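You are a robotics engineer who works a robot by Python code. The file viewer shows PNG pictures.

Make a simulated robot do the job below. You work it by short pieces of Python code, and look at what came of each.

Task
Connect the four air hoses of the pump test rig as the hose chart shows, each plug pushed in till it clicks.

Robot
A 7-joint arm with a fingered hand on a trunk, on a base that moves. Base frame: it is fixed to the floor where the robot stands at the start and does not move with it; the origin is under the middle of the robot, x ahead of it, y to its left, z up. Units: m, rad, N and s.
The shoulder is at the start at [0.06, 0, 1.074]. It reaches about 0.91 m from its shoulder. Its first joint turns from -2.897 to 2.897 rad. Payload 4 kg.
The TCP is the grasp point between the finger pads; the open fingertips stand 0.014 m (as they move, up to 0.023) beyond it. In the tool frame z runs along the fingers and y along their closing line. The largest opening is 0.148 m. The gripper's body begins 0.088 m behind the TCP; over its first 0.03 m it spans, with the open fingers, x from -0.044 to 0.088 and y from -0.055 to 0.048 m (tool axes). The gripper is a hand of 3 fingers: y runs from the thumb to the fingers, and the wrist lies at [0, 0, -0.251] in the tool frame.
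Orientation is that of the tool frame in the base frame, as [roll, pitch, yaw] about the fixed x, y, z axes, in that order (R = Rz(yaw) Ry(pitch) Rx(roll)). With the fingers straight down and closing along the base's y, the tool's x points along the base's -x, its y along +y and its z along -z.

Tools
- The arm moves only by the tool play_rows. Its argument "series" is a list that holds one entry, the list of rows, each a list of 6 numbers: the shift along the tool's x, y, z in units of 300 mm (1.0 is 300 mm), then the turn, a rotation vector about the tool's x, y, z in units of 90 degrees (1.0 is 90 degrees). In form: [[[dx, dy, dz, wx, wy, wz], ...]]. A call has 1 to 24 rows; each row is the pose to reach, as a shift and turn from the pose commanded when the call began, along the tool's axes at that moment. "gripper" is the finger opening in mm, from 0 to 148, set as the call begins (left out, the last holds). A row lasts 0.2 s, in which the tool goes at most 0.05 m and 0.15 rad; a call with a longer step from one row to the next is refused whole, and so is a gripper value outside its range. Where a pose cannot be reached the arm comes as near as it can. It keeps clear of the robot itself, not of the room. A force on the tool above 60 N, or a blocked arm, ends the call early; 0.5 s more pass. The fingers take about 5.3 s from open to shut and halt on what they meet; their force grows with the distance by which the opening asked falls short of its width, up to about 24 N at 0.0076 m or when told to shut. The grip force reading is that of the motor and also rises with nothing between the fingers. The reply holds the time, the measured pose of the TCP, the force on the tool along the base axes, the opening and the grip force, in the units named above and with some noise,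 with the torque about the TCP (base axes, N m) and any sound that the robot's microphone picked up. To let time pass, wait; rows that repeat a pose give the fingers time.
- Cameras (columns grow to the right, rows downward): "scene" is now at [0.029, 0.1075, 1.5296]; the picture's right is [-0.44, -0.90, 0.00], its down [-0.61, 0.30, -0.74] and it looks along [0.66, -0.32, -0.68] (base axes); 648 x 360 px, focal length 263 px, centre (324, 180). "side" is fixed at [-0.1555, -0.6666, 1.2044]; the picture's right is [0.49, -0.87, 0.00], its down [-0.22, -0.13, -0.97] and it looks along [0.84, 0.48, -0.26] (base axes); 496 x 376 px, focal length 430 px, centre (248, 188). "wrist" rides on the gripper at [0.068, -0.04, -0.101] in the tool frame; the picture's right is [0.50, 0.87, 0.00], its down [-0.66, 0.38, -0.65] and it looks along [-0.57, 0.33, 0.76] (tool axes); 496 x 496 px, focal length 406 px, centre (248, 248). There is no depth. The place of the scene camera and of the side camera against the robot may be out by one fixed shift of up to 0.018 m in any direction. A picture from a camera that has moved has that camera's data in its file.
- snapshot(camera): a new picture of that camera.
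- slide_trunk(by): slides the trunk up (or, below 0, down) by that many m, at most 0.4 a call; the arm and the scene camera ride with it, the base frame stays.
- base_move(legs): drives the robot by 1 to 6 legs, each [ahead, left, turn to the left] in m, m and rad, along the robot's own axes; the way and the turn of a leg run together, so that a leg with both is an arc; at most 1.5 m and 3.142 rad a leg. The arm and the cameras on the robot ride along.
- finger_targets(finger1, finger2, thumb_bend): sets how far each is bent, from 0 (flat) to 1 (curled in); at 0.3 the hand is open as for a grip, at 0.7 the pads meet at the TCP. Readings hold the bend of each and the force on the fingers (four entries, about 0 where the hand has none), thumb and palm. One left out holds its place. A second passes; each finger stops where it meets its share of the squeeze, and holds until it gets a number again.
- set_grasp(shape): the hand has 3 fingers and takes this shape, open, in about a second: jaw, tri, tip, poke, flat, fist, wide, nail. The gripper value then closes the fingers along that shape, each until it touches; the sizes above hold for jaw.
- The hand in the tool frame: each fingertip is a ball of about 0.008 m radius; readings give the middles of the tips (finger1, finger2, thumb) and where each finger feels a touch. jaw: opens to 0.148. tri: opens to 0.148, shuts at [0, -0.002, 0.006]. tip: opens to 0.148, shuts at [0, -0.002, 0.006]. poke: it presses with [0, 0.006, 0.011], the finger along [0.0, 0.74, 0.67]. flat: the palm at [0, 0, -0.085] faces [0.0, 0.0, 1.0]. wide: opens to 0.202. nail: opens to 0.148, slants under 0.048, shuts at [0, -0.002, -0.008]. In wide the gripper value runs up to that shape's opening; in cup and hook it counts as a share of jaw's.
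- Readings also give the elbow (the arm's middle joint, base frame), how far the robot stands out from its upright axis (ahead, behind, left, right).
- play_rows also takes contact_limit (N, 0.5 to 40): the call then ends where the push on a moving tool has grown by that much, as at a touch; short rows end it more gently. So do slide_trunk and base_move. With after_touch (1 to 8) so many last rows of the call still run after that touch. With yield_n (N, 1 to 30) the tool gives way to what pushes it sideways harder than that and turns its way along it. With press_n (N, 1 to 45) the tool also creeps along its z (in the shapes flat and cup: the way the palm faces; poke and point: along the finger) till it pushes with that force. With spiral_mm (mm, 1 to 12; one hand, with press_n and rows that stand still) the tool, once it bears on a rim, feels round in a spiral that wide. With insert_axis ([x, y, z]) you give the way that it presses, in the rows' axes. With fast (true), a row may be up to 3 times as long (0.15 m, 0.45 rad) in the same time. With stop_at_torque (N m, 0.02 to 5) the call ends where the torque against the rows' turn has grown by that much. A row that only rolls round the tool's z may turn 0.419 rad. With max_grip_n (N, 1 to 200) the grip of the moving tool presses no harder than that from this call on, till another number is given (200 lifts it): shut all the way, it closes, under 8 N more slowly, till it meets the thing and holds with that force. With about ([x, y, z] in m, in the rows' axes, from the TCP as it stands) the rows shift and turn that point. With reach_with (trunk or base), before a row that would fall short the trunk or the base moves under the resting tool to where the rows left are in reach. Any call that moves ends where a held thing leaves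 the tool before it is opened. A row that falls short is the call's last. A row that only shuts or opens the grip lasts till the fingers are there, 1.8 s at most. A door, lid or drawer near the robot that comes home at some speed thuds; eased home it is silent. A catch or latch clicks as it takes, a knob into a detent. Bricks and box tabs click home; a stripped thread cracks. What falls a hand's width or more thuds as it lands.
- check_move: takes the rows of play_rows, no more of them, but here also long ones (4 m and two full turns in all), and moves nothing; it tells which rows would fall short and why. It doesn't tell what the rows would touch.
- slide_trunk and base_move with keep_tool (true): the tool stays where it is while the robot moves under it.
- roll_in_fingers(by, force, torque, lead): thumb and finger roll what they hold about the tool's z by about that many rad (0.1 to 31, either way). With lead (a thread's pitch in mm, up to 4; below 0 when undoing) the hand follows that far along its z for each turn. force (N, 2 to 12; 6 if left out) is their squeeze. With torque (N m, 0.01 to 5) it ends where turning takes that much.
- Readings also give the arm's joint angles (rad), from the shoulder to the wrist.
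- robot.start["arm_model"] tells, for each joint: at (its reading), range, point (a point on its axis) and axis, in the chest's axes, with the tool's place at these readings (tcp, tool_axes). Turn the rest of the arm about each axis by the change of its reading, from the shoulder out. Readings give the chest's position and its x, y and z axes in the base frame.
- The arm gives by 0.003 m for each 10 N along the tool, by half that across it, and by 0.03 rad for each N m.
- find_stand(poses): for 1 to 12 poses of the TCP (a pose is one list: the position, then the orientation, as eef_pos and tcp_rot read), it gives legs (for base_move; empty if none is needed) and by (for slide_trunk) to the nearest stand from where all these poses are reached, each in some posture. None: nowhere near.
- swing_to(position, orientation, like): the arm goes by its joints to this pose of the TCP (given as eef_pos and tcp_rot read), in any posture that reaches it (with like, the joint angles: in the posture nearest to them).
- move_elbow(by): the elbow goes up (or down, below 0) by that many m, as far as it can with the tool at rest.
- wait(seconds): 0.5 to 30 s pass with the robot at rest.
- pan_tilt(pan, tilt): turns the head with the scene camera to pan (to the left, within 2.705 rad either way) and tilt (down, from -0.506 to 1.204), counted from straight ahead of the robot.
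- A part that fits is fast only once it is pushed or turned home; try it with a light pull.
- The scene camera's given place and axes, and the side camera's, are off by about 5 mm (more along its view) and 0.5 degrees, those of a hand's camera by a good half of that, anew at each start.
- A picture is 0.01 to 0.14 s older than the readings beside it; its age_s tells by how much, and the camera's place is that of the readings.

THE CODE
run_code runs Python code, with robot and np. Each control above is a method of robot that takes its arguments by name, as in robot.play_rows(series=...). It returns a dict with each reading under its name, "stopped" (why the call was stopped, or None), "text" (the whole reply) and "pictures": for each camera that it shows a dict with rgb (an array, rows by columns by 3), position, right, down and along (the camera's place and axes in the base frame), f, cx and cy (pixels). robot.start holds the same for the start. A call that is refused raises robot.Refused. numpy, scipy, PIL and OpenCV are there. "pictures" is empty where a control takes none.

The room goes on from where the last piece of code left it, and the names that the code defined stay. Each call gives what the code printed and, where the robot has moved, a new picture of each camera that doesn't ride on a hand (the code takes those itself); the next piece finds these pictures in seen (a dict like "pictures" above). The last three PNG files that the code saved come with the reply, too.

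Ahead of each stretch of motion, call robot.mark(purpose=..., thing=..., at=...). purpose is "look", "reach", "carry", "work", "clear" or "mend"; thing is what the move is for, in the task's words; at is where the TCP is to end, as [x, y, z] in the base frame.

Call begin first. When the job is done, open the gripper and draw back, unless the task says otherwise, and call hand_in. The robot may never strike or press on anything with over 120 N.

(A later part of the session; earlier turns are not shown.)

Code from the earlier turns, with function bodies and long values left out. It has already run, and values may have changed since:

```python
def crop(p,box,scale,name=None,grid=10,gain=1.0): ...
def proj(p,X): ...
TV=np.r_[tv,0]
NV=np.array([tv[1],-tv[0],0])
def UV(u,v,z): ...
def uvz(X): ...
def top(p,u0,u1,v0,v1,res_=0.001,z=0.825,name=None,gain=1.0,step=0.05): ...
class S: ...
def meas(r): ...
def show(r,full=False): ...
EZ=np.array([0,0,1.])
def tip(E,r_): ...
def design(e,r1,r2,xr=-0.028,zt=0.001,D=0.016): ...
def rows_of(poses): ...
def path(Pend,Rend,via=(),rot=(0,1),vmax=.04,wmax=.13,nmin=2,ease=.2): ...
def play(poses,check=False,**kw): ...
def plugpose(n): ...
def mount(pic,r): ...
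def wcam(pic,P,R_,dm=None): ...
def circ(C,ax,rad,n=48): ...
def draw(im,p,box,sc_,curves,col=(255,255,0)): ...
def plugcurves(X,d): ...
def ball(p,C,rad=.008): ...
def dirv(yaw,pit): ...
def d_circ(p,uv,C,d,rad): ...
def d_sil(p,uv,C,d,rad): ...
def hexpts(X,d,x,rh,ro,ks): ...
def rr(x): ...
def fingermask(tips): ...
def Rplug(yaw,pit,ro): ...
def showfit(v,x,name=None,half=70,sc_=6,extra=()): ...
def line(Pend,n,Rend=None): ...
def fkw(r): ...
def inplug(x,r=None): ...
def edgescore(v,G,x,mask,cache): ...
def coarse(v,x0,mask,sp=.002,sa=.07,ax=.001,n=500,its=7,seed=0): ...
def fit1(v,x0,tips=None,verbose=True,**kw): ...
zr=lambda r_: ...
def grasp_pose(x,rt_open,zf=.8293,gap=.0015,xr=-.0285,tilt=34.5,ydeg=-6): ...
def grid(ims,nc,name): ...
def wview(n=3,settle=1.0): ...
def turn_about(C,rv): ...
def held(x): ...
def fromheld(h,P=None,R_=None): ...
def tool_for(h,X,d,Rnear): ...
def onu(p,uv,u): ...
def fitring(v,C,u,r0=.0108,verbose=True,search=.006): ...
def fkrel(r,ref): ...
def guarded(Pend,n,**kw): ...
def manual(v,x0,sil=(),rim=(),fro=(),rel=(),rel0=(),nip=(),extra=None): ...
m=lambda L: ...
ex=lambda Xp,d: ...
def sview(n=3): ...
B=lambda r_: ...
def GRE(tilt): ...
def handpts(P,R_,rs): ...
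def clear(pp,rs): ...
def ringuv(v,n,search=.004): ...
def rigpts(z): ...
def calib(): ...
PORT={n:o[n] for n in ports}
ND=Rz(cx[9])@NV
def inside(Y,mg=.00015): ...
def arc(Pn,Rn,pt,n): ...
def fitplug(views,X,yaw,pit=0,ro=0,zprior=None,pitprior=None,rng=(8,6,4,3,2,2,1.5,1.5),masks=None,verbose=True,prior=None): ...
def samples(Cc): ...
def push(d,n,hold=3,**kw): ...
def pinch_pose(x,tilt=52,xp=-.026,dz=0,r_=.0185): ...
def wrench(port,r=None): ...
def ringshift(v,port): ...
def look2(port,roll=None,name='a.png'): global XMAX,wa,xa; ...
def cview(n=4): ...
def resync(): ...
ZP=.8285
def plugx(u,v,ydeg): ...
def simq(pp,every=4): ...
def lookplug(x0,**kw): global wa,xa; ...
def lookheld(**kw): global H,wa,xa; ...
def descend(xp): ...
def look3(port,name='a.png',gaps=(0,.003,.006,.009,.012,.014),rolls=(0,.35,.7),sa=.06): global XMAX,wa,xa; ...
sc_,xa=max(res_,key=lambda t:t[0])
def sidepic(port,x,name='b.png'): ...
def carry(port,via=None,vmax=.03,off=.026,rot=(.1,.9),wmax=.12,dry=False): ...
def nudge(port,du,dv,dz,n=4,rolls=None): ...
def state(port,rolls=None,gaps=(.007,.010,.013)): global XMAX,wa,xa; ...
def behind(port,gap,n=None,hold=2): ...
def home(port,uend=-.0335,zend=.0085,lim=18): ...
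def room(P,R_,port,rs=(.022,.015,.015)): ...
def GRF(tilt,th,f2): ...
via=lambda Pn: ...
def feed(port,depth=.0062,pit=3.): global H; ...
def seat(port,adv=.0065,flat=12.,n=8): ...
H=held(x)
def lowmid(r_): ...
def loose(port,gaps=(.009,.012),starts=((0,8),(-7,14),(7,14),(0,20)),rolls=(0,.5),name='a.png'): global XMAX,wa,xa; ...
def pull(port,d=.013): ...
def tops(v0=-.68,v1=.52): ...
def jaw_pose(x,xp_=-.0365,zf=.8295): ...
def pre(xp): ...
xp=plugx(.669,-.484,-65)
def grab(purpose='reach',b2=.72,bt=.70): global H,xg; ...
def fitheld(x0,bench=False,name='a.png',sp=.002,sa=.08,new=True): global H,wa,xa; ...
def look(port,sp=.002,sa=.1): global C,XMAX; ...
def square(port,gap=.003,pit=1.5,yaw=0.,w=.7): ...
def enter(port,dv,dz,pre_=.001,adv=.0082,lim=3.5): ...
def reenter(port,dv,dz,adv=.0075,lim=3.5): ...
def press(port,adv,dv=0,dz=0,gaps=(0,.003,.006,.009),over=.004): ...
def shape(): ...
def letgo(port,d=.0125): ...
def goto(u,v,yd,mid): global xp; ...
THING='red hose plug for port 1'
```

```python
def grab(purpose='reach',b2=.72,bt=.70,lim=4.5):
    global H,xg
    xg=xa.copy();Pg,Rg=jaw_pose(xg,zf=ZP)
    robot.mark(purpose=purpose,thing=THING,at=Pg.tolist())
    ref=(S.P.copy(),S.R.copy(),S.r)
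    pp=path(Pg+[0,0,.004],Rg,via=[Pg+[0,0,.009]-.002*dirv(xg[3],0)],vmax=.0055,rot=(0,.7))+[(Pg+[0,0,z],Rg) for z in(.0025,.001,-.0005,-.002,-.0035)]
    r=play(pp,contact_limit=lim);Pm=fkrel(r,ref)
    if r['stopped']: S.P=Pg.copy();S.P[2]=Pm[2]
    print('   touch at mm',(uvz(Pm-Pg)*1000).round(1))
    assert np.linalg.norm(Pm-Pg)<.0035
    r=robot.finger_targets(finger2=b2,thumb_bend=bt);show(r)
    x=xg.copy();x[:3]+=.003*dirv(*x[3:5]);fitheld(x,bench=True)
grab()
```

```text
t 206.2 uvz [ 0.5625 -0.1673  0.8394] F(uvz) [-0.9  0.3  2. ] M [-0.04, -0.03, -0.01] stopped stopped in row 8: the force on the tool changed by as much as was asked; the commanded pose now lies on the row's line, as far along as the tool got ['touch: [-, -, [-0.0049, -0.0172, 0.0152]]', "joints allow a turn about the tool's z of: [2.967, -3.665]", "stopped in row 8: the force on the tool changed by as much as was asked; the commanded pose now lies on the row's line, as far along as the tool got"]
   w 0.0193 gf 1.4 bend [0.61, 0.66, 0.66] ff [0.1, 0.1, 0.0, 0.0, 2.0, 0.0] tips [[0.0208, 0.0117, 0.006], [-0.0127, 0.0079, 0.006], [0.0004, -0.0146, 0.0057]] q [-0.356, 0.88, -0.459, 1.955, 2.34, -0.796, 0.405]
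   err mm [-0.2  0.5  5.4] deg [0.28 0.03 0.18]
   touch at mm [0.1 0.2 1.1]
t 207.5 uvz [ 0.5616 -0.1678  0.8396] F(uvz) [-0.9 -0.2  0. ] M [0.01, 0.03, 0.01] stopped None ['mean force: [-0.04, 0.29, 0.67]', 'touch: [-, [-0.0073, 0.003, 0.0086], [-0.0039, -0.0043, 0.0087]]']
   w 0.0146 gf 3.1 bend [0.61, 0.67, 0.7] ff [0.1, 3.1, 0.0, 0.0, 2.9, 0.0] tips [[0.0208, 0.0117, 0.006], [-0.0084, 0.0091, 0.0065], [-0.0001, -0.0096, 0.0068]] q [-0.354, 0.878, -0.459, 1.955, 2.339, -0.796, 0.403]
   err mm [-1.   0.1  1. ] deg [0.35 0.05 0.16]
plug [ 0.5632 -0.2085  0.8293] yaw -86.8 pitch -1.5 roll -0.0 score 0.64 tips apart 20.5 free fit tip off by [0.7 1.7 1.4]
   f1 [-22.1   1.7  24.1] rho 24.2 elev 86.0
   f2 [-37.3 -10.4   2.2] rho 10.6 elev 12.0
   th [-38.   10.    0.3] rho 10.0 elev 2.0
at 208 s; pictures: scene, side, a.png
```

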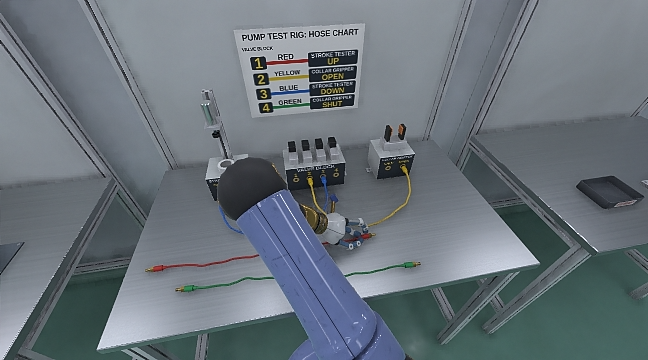

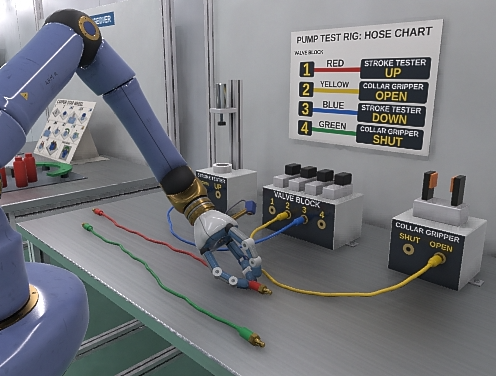

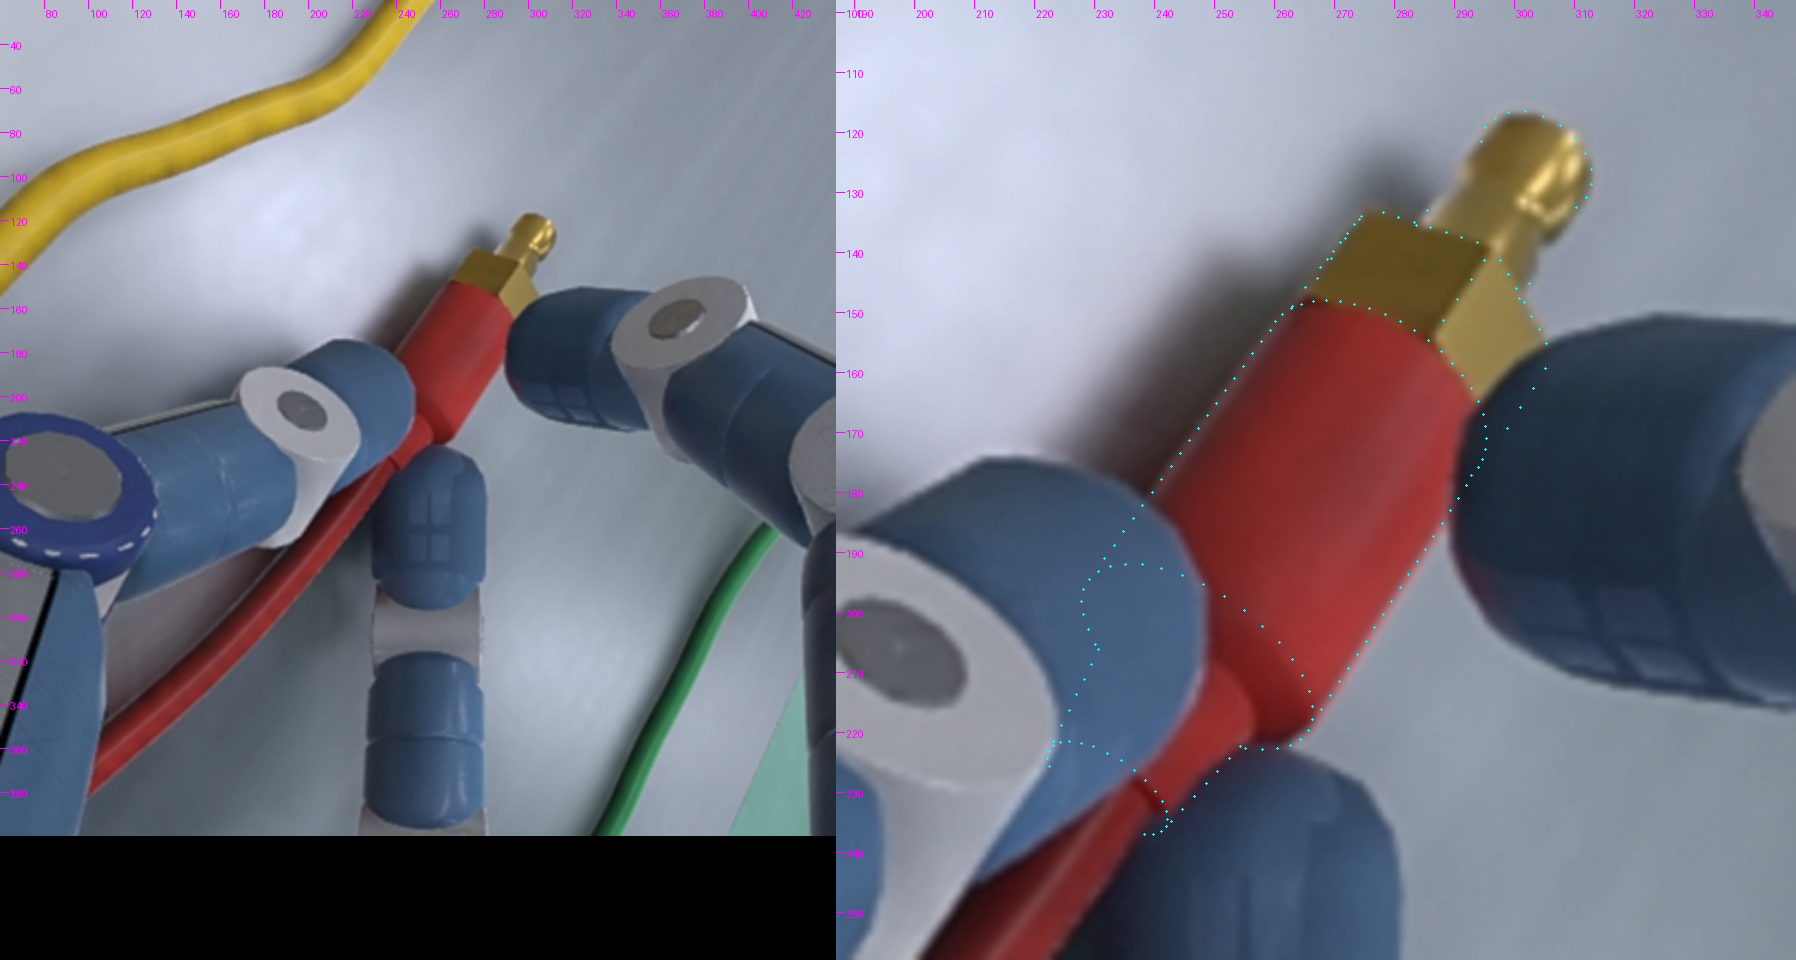

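```python
def expect(dp,dy):
    global H
    x=fromheld(H);c=x[:3]-.038*dirv(*x[3:5]);x[3]+=np.radians(dy);x[4]+=np.radians(dp);x[:3]=c+.038*dirv(*x[3:5]);H=held(x)
expect(4,-3)
r=carry('1',via=lambda Pn:[S.P+[0,0,.04]+.003*NV,UV(.64,-.13,.915),UV(.715,-.03,.915),Pn-.015*ND+[0,0,.008]],vmax=.022,off=.024,rot=(.05,.85),wmax=.11)
if r['stopped']: resync()
else: look('1',sp=.003,sa=.12)
```

```text
rows 23 lowest body 0.854 ('palm', 0) lowest 0.823 ('f2', 0) max u 0.779 ('f1', 22)
every row is in reach
t 212.4 uvz [0.751  0.0027 0.8855] F(uvz) [-0.4 -0.5 -0.8] M [0.02, -0.01, -0.02] stopped None ['touch: [-, [-0.0077, 0.0037, 0.0092], [-0.0038, -0.0043, 0.0085]]', "joints allow a turn about the tool's z of: [4.189, -6.283]"]
   w 0.0147 gf 2.4 bend [0.61, 0.67, 0.7] ff [0.0, 2.8, 0.0, 0.0, 2.6, 0.0] tips [[0.0208, 0.0117, 0.006], [-0.0092, 0.0077, 0.0067], [-0.0001, -0.0096, 0.0068]] q [0.003, 0.67, -0.127, 1.997, 0.106, -0.4, 1.091]
   err mm [-1.2  0.9  1.4] deg [ 0.15 -0.01  0.09]
plug [0.7917 0.0025 0.878 ] yaw 2.5 pitch 2.9 roll -0.0 score 0.65 tips apart 19.5 free fit tip off by [-1.2  0.3  1. ]
   f1 [-18.7   1.2  21.7] rho 21.7 elev 87.0
   f2 [-37.  -10.2   0.5] rho 10.3 elev 3.0
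   th [-37.4   9.3  -0.1] rho 9.3 elev -1.0
ring [ 0.8165 -0.001   0.875 ] r 0.01111 n 81 mad 0.048
   tip-port mm [-8.8  2.8  3.1] ring-port [-0.  -1.4 -0.7]
at 212 s; pictures: scene, side, a.png, b.png
```

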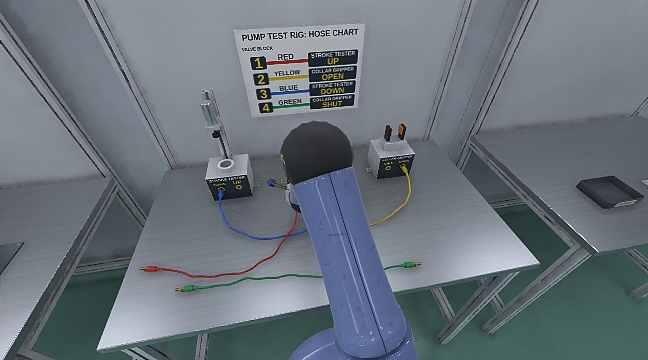

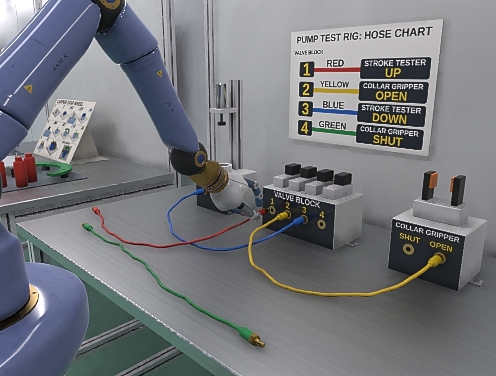

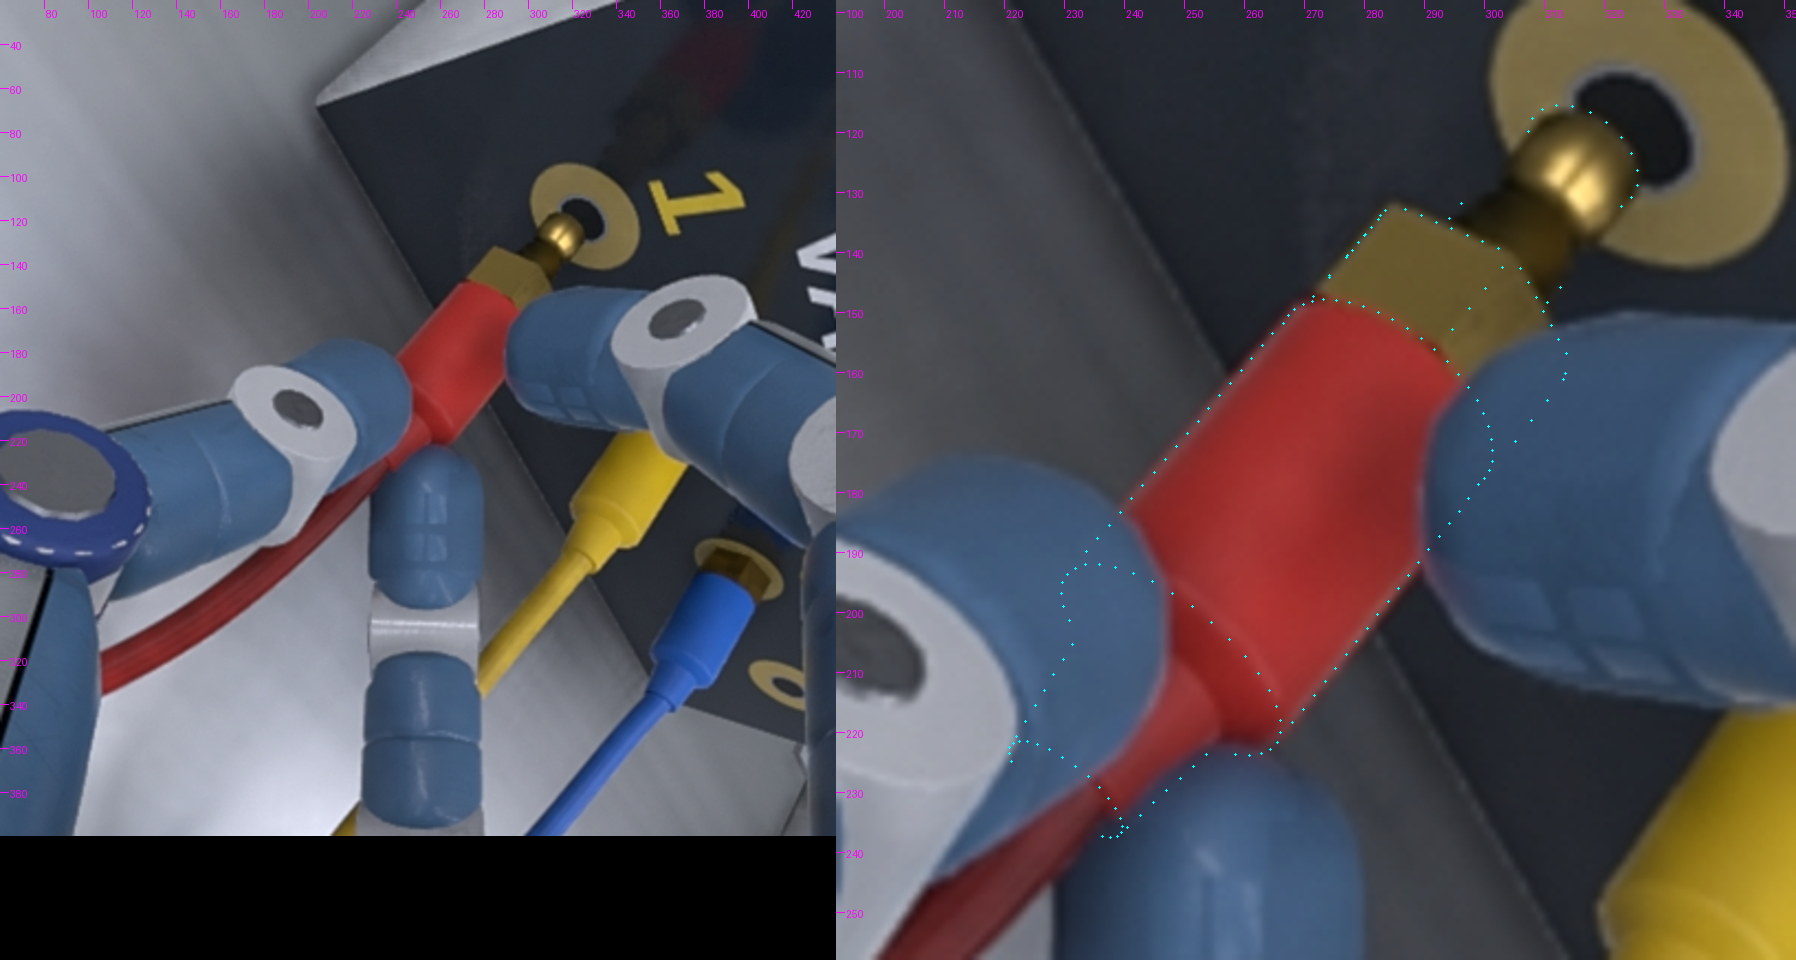

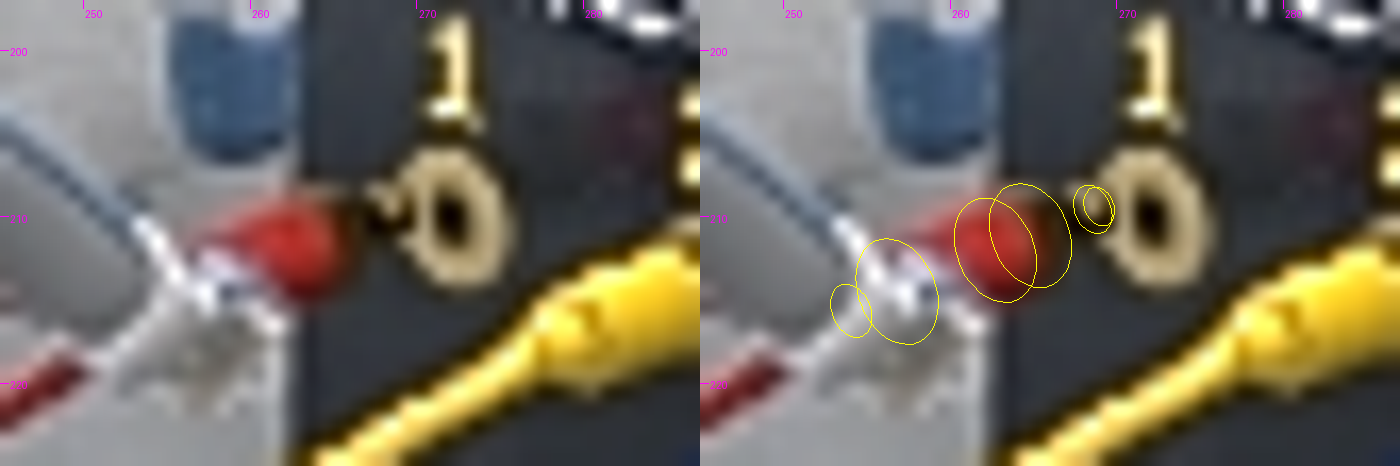

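```python
C=PORT['1']-.0007*TV+.0004*EZ
square('1',gap=.0025,pit=1,yaw=0,w=1)
def zoom(port,half=12):
    q=sview(12);c=proj(q,PORT[port]);print('hole px',c.round(1));c=c.astype(int);crop(q,(c[0]-half,c[1]-half,c[0]+half,c[1]+half),432/half,name='c.png',grid=2,gain=1.7)
zoom('1')
```

```text
t 213.5 uvz [0.7587 0.0007 0.8843] F(uvz) [-0.1 -0.   0.1] M [-0.01, -0.01, 0.0] stopped None ['touch: [-, [-0.0086, 0.0035, 0.009], [-0.0037, -0.0054, 0.0088]]', "joints allow a turn about the tool's z of: [4.189, -6.283]"]
   w 0.0147 gf 2.6 bend [0.61, 0.67, 0.7] ff [0.0, 2.9, 0.0, 0.1, 2.6, 0.0] tips [[0.0208, 0.0117, 0.006], [-0.0092, 0.0077, 0.0067], [-0.0001, -0.0096, 0.0068]] q [-0.044, 0.684, -0.175, 1.95, 0.18, -0.328, 1.079]
   err mm [-0.  0.  1.] deg [ 0.   -0.17  0.18]
plug [ 0.798  -0.0004  0.876 ] yaw -0.1 pitch 1.3 roll 0.0 score 0.65 tips apart 19.5 free fit tip off by [-1.1  0.4  1. ]
   f1 [-18.6   1.2  21.6] rho 21.6 elev 87.0
   f2 [-37.  -10.2   0.5] rho 10.2 elev 3.0
   th [-37.4   9.3  -0.1] rho 9.3 elev -0.0
ring [ 0.8165 -0.0004  0.8754] r 0.01114 n 79 mad 0.05
   tip-port mm [-2.5 -0.8  0.6] ring-port [-0.  -0.8 -0.3]
hole px [272.1 210.1]
at 213 s; pictures: scene, side, a.png, b.png, c.png
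```

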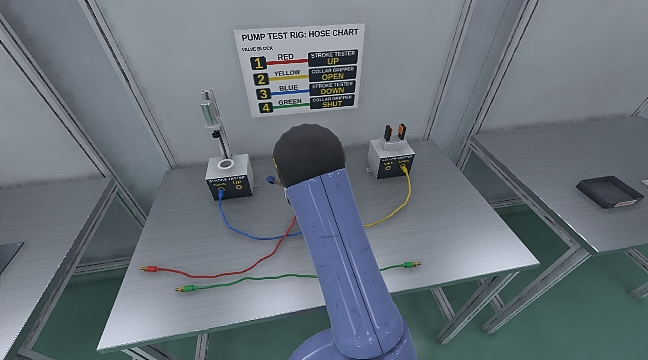

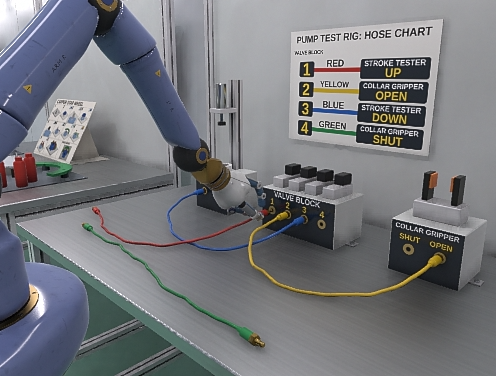

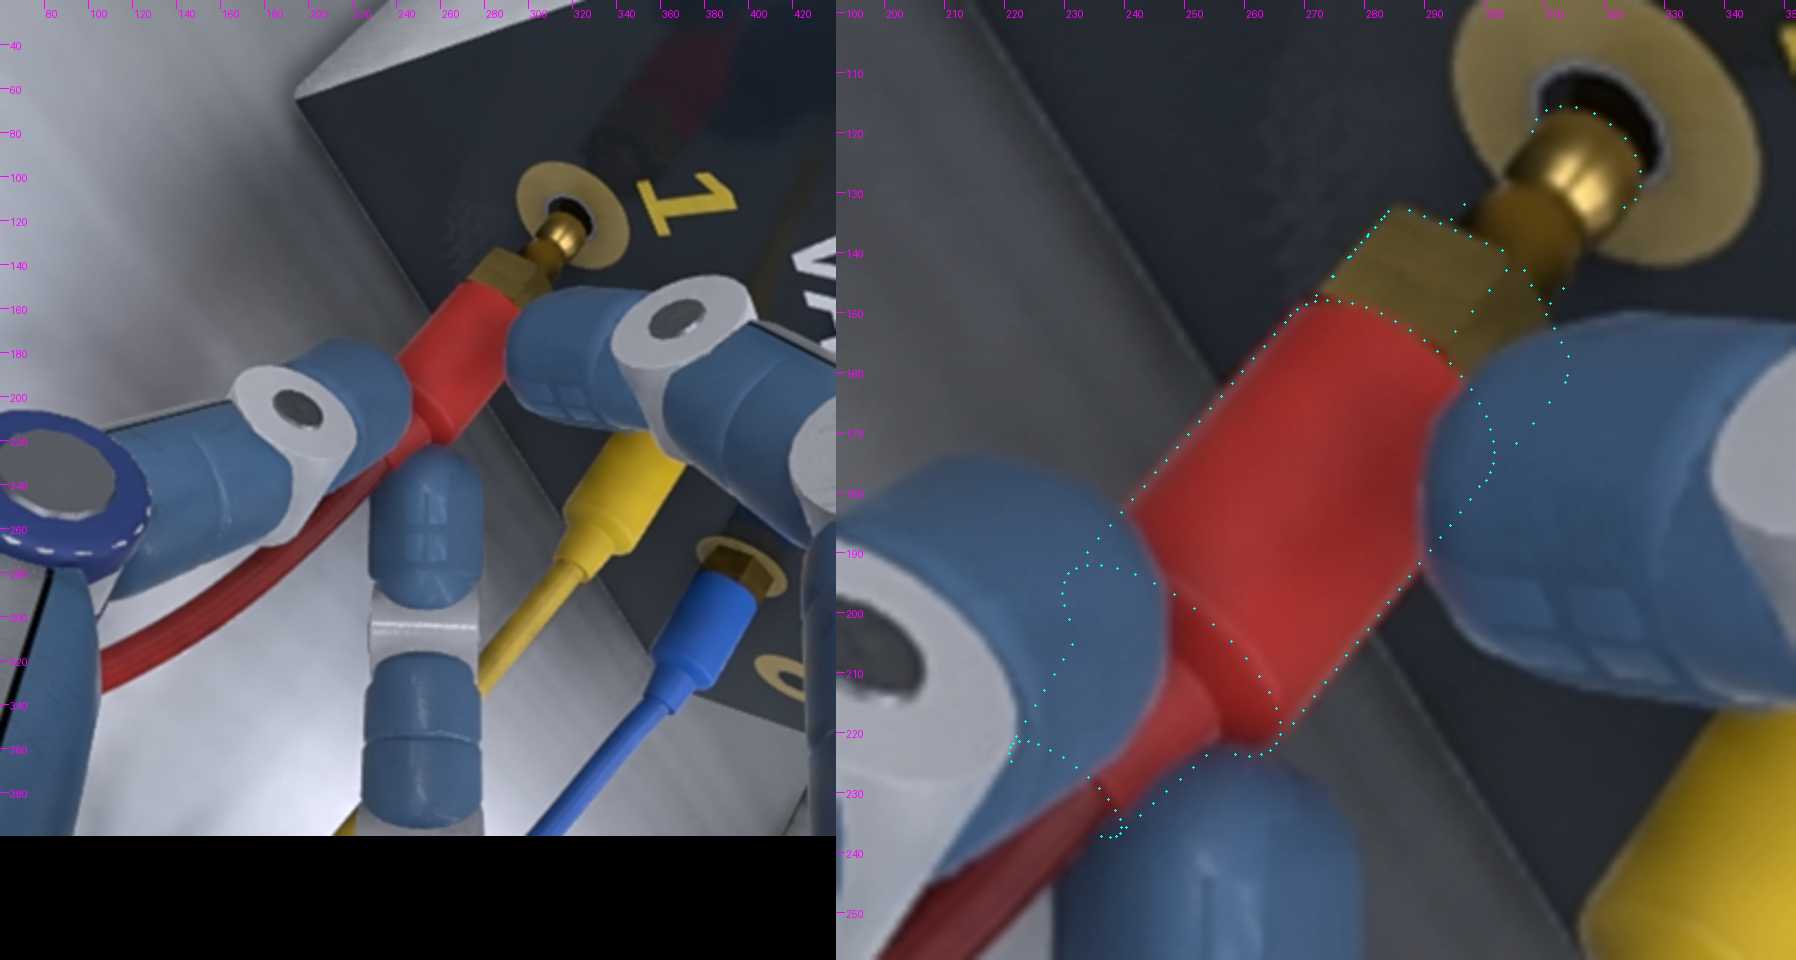

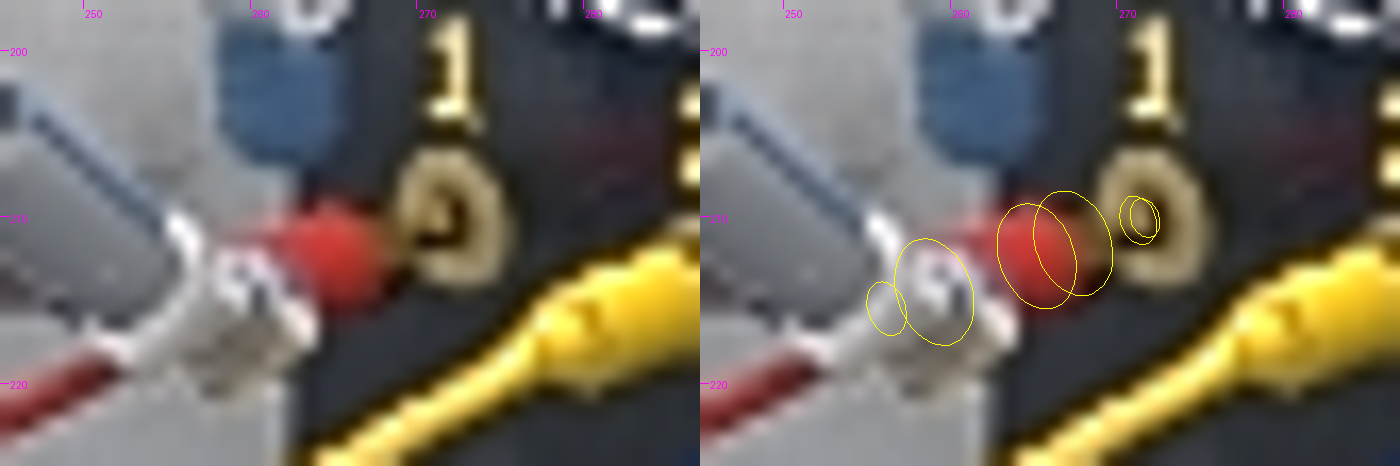

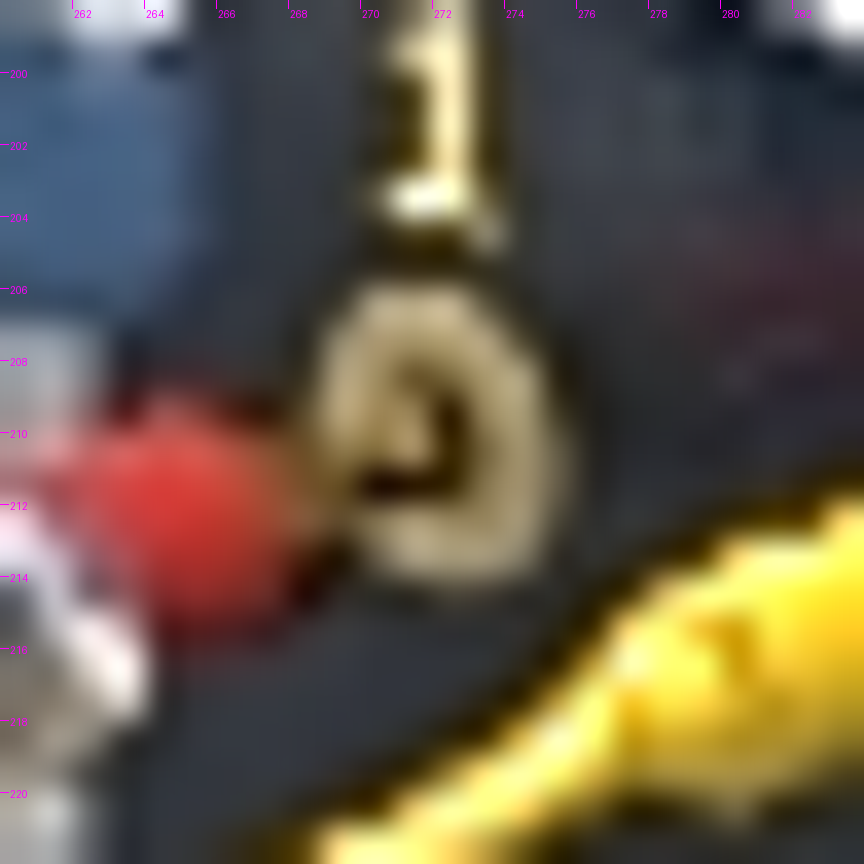

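```python
g=enter('1',0,0,pre_=.001,adv=.0078)
```

```text
t 215.8 uvz [0.7656 0.0011 0.8824] F(uvz) [-1.4  0.6 -0.6] M [0.0, -0.01, 0.02] stopped stopped in row 9: the force on the tool changed by as much as was asked; the commanded pose now lies on the row's line, as far along as the tool got ['mean force: [-3.62, 0.67, -0.27]', 'touch: [-, [-0.0079, 0.0023, 0.0089], [-0.0041, -0.0043, 0.0087]]', "joints allow a turn about the tool's z of: [4.189, -6.283]", "stopped in row 9: the force on the tool changed by as much as was asked; the commanded pose now lies on the row's line, as far along as the tool got"]
   w 0.015 gf 3.1 bend [0.61, 0.67, 0.7] ff [0.0, 3.0, 0.0, 0.0, 3.0, 0.1] tips [[0.0208, 0.0117, 0.006], [-0.0092, 0.0077, 0.0067], [-0.0001, -0.0096, 0.0068]] q [-0.038, 0.698, -0.173, 1.922, 0.18, -0.312, 1.077]
   err mm [-1.9  0.4 -0.9] deg [-0.03 -0.2   0.15]
   fk-cmd mm [-2.1 -0.2 -1.2]
   F [-3.7 -0.3 -0.3] M at mouth [ 0.004 -0.048  0.038]
   shift [ 0.5  1.  -0.2] gap mm 10.8 yaw -0.3 pitch 2.7 roll -2.0 score 0.47
   f1 [-18.4   1.3  22.8] rho 22.8 elev 87.0
   f2 [-37.4 -10.1   2.1] rho 10.4 elev 12.0
   th [-37.8   9.4   1.6] rho 9.5 elev 9.0
at 216 s; pictures: scene, side, a.png, b.png
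```

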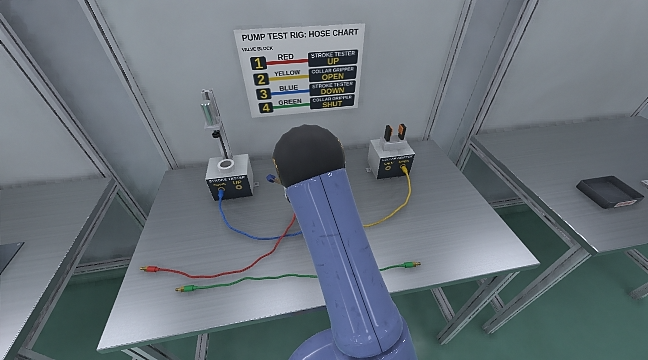

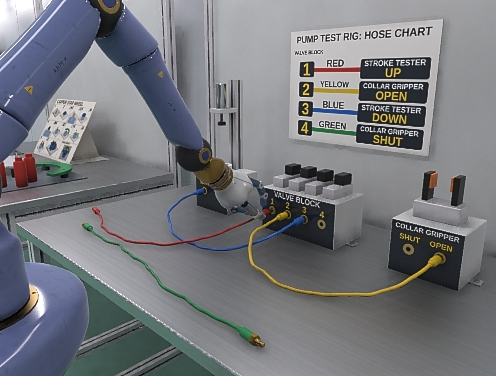

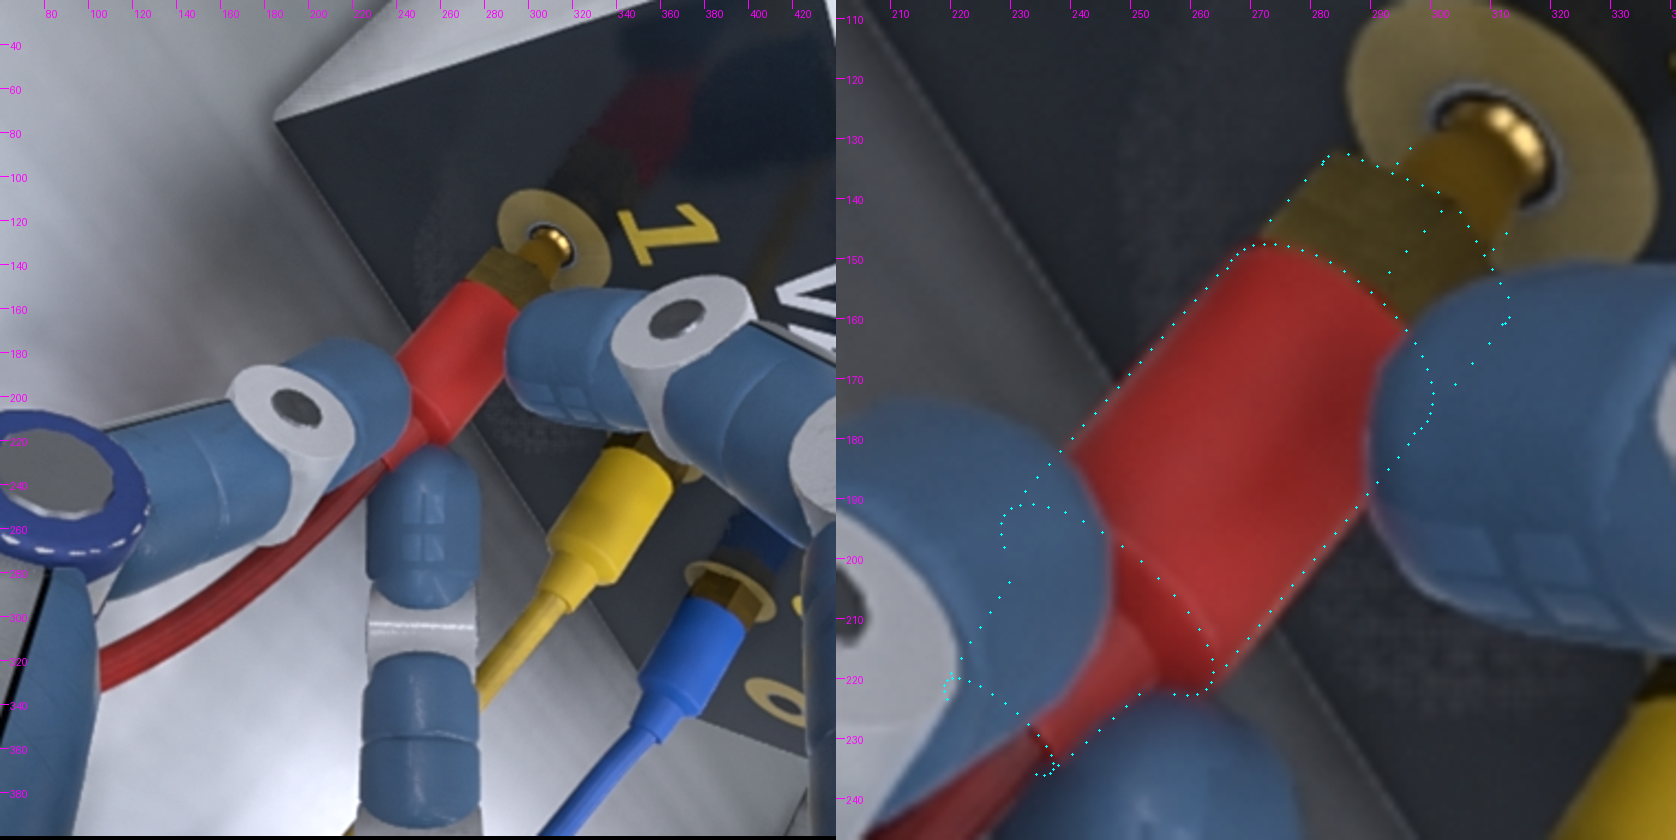

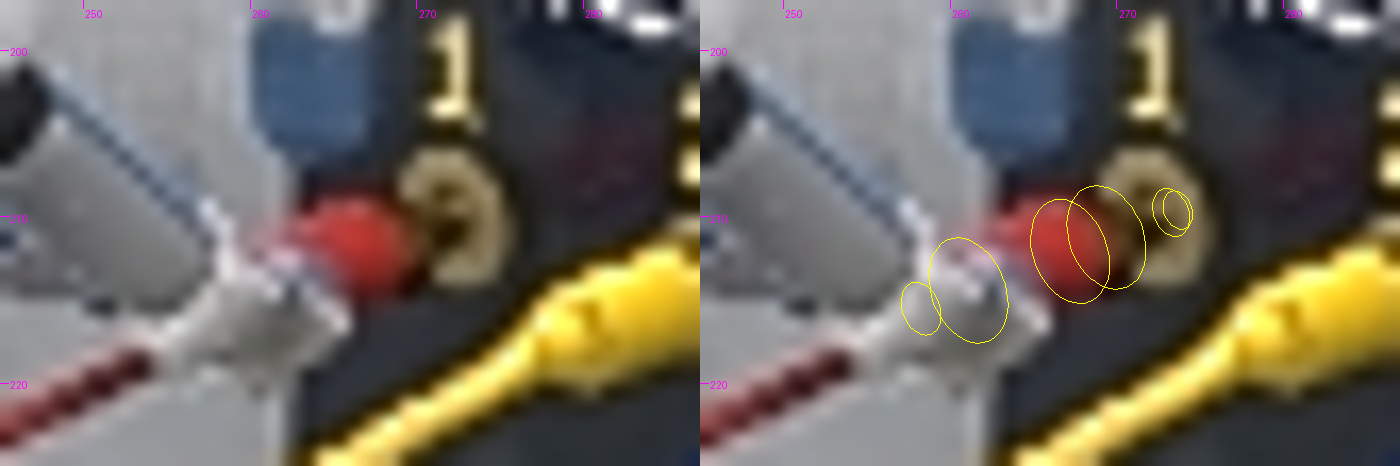

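```python
g=press('1',.0172,-.0003,.002,gaps=(0,.002,.005),over=.007)
if 'snap' in S.r['text'] and g<.001:
    g=letgo('1');tops()
```

```text
t 218.4 uvz [0.7777 0.0012 0.886 ] F(uvz) [-11.7   2.5   0.3] M [0.03, 0.13, 0.03] stopped None ['mean force: [-10.39, 4.05, 0.5]', 'touch: [-, [-0.0081, 0.0031, 0.0094], [-0.0012, -0.0052, 0.0101]]', "joints allow a turn about the tool's z of: [4.189, -6.283]", 'heard: snap']
   w 0.0139 gf 8.2 bend [0.61, 0.67, 0.7] ff [0.0, 5.4, 0.1, 0.1, 9.7, 0.0] tips [[0.0208, 0.0117, 0.006], [-0.0104, 0.0074, 0.0064], [0.0, -0.0081, 0.0057]] q [-0.028, 0.717, -0.171, 1.862, 0.176, -0.265, 1.072]
   err mm [-4.9  0.8  0.7] deg [0.01 0.22 0.29]
   F [-11.1   1.2   0.5] M at mouth [-0.017  0.039 -0.006]
   cam shift [0.5 0.6 0. ]
   gap mm 0.0 yaw 0.4 pitch 1.2 roll 5.0 score 0.51
   tips in plug [[-18.0, 1.2, 24.5], [-37.5, -10.5, 2.8], [-37.1, 8.1, 4.3]]
t 220.0 uvz [0.7704 0.0013 0.8868] F(uvz) [-1.4 -1.3  1. ] M [-0.02, 0.0, 0.0] stopped None ['touch: [-, [-0.0042, 0.0018, 0.0105], [-0.0008, -0.0046, 0.0112]]', "joints allow a turn about the tool's z of: [4.189, -6.283]"]
   w 0.015 gf 1.0 bend [0.61, 0.7, 0.7] ff [0.0, 1.2, 0.0, 0.1, 0.6, 0.0] tips [[0.0208, 0.0117, 0.006], [-0.0055, 0.0053, 0.0067], [0.0, -0.0081, 0.0064]] q [-0.035, 0.702, -0.173, 1.904, 0.182, -0.298, 1.07]
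   err mm [0.2 0.9 1.5] deg [-0.03 -0.2   0.15]
   F [-1.4 -1.3  1. ] M at mouth [-0.004  0.025  0.062]
t 221.0 uvz [0.7708 0.0016 0.8861] F(uvz) [-0.1  0.8  0.2] M [0.01, -0.01, 0.02] stopped None ['mean force: [-0.52, -0.07, 0.11]']
   w 0.0195 gf 0.0 bend [0.61, 0.66, 0.67] ff [0.0, 0.1, 0.0, 0.1, 0.0, 0.0] tips [[0.0208, 0.0117, 0.006], [-0.0119, 0.0086, 0.0064], [0.0006, -0.0154, 0.0064]] q [-0.035, 0.702, -0.173, 1.902, 0.182, -0.298, 1.07]
   err mm [0.6 1.2 0.8] deg [-0.03 -0.2   0.15]
   cam shift [-0.3  0.1 -0.3]
   gap mm 0.2 yaw -0.2 pitch 1.7 roll 4.0 score 0.6
   f1 [-25.2  -0.3  24.2] rho 24.2 elev 89.0
   f2 [-45.3 -13.9   2.1] rho 14.0 elev 9.0
   th [-46.1  13.2   1.3] rho 13.2 elev 6.0
at 221 s; pictures: scene, side, a.png, b.png
```

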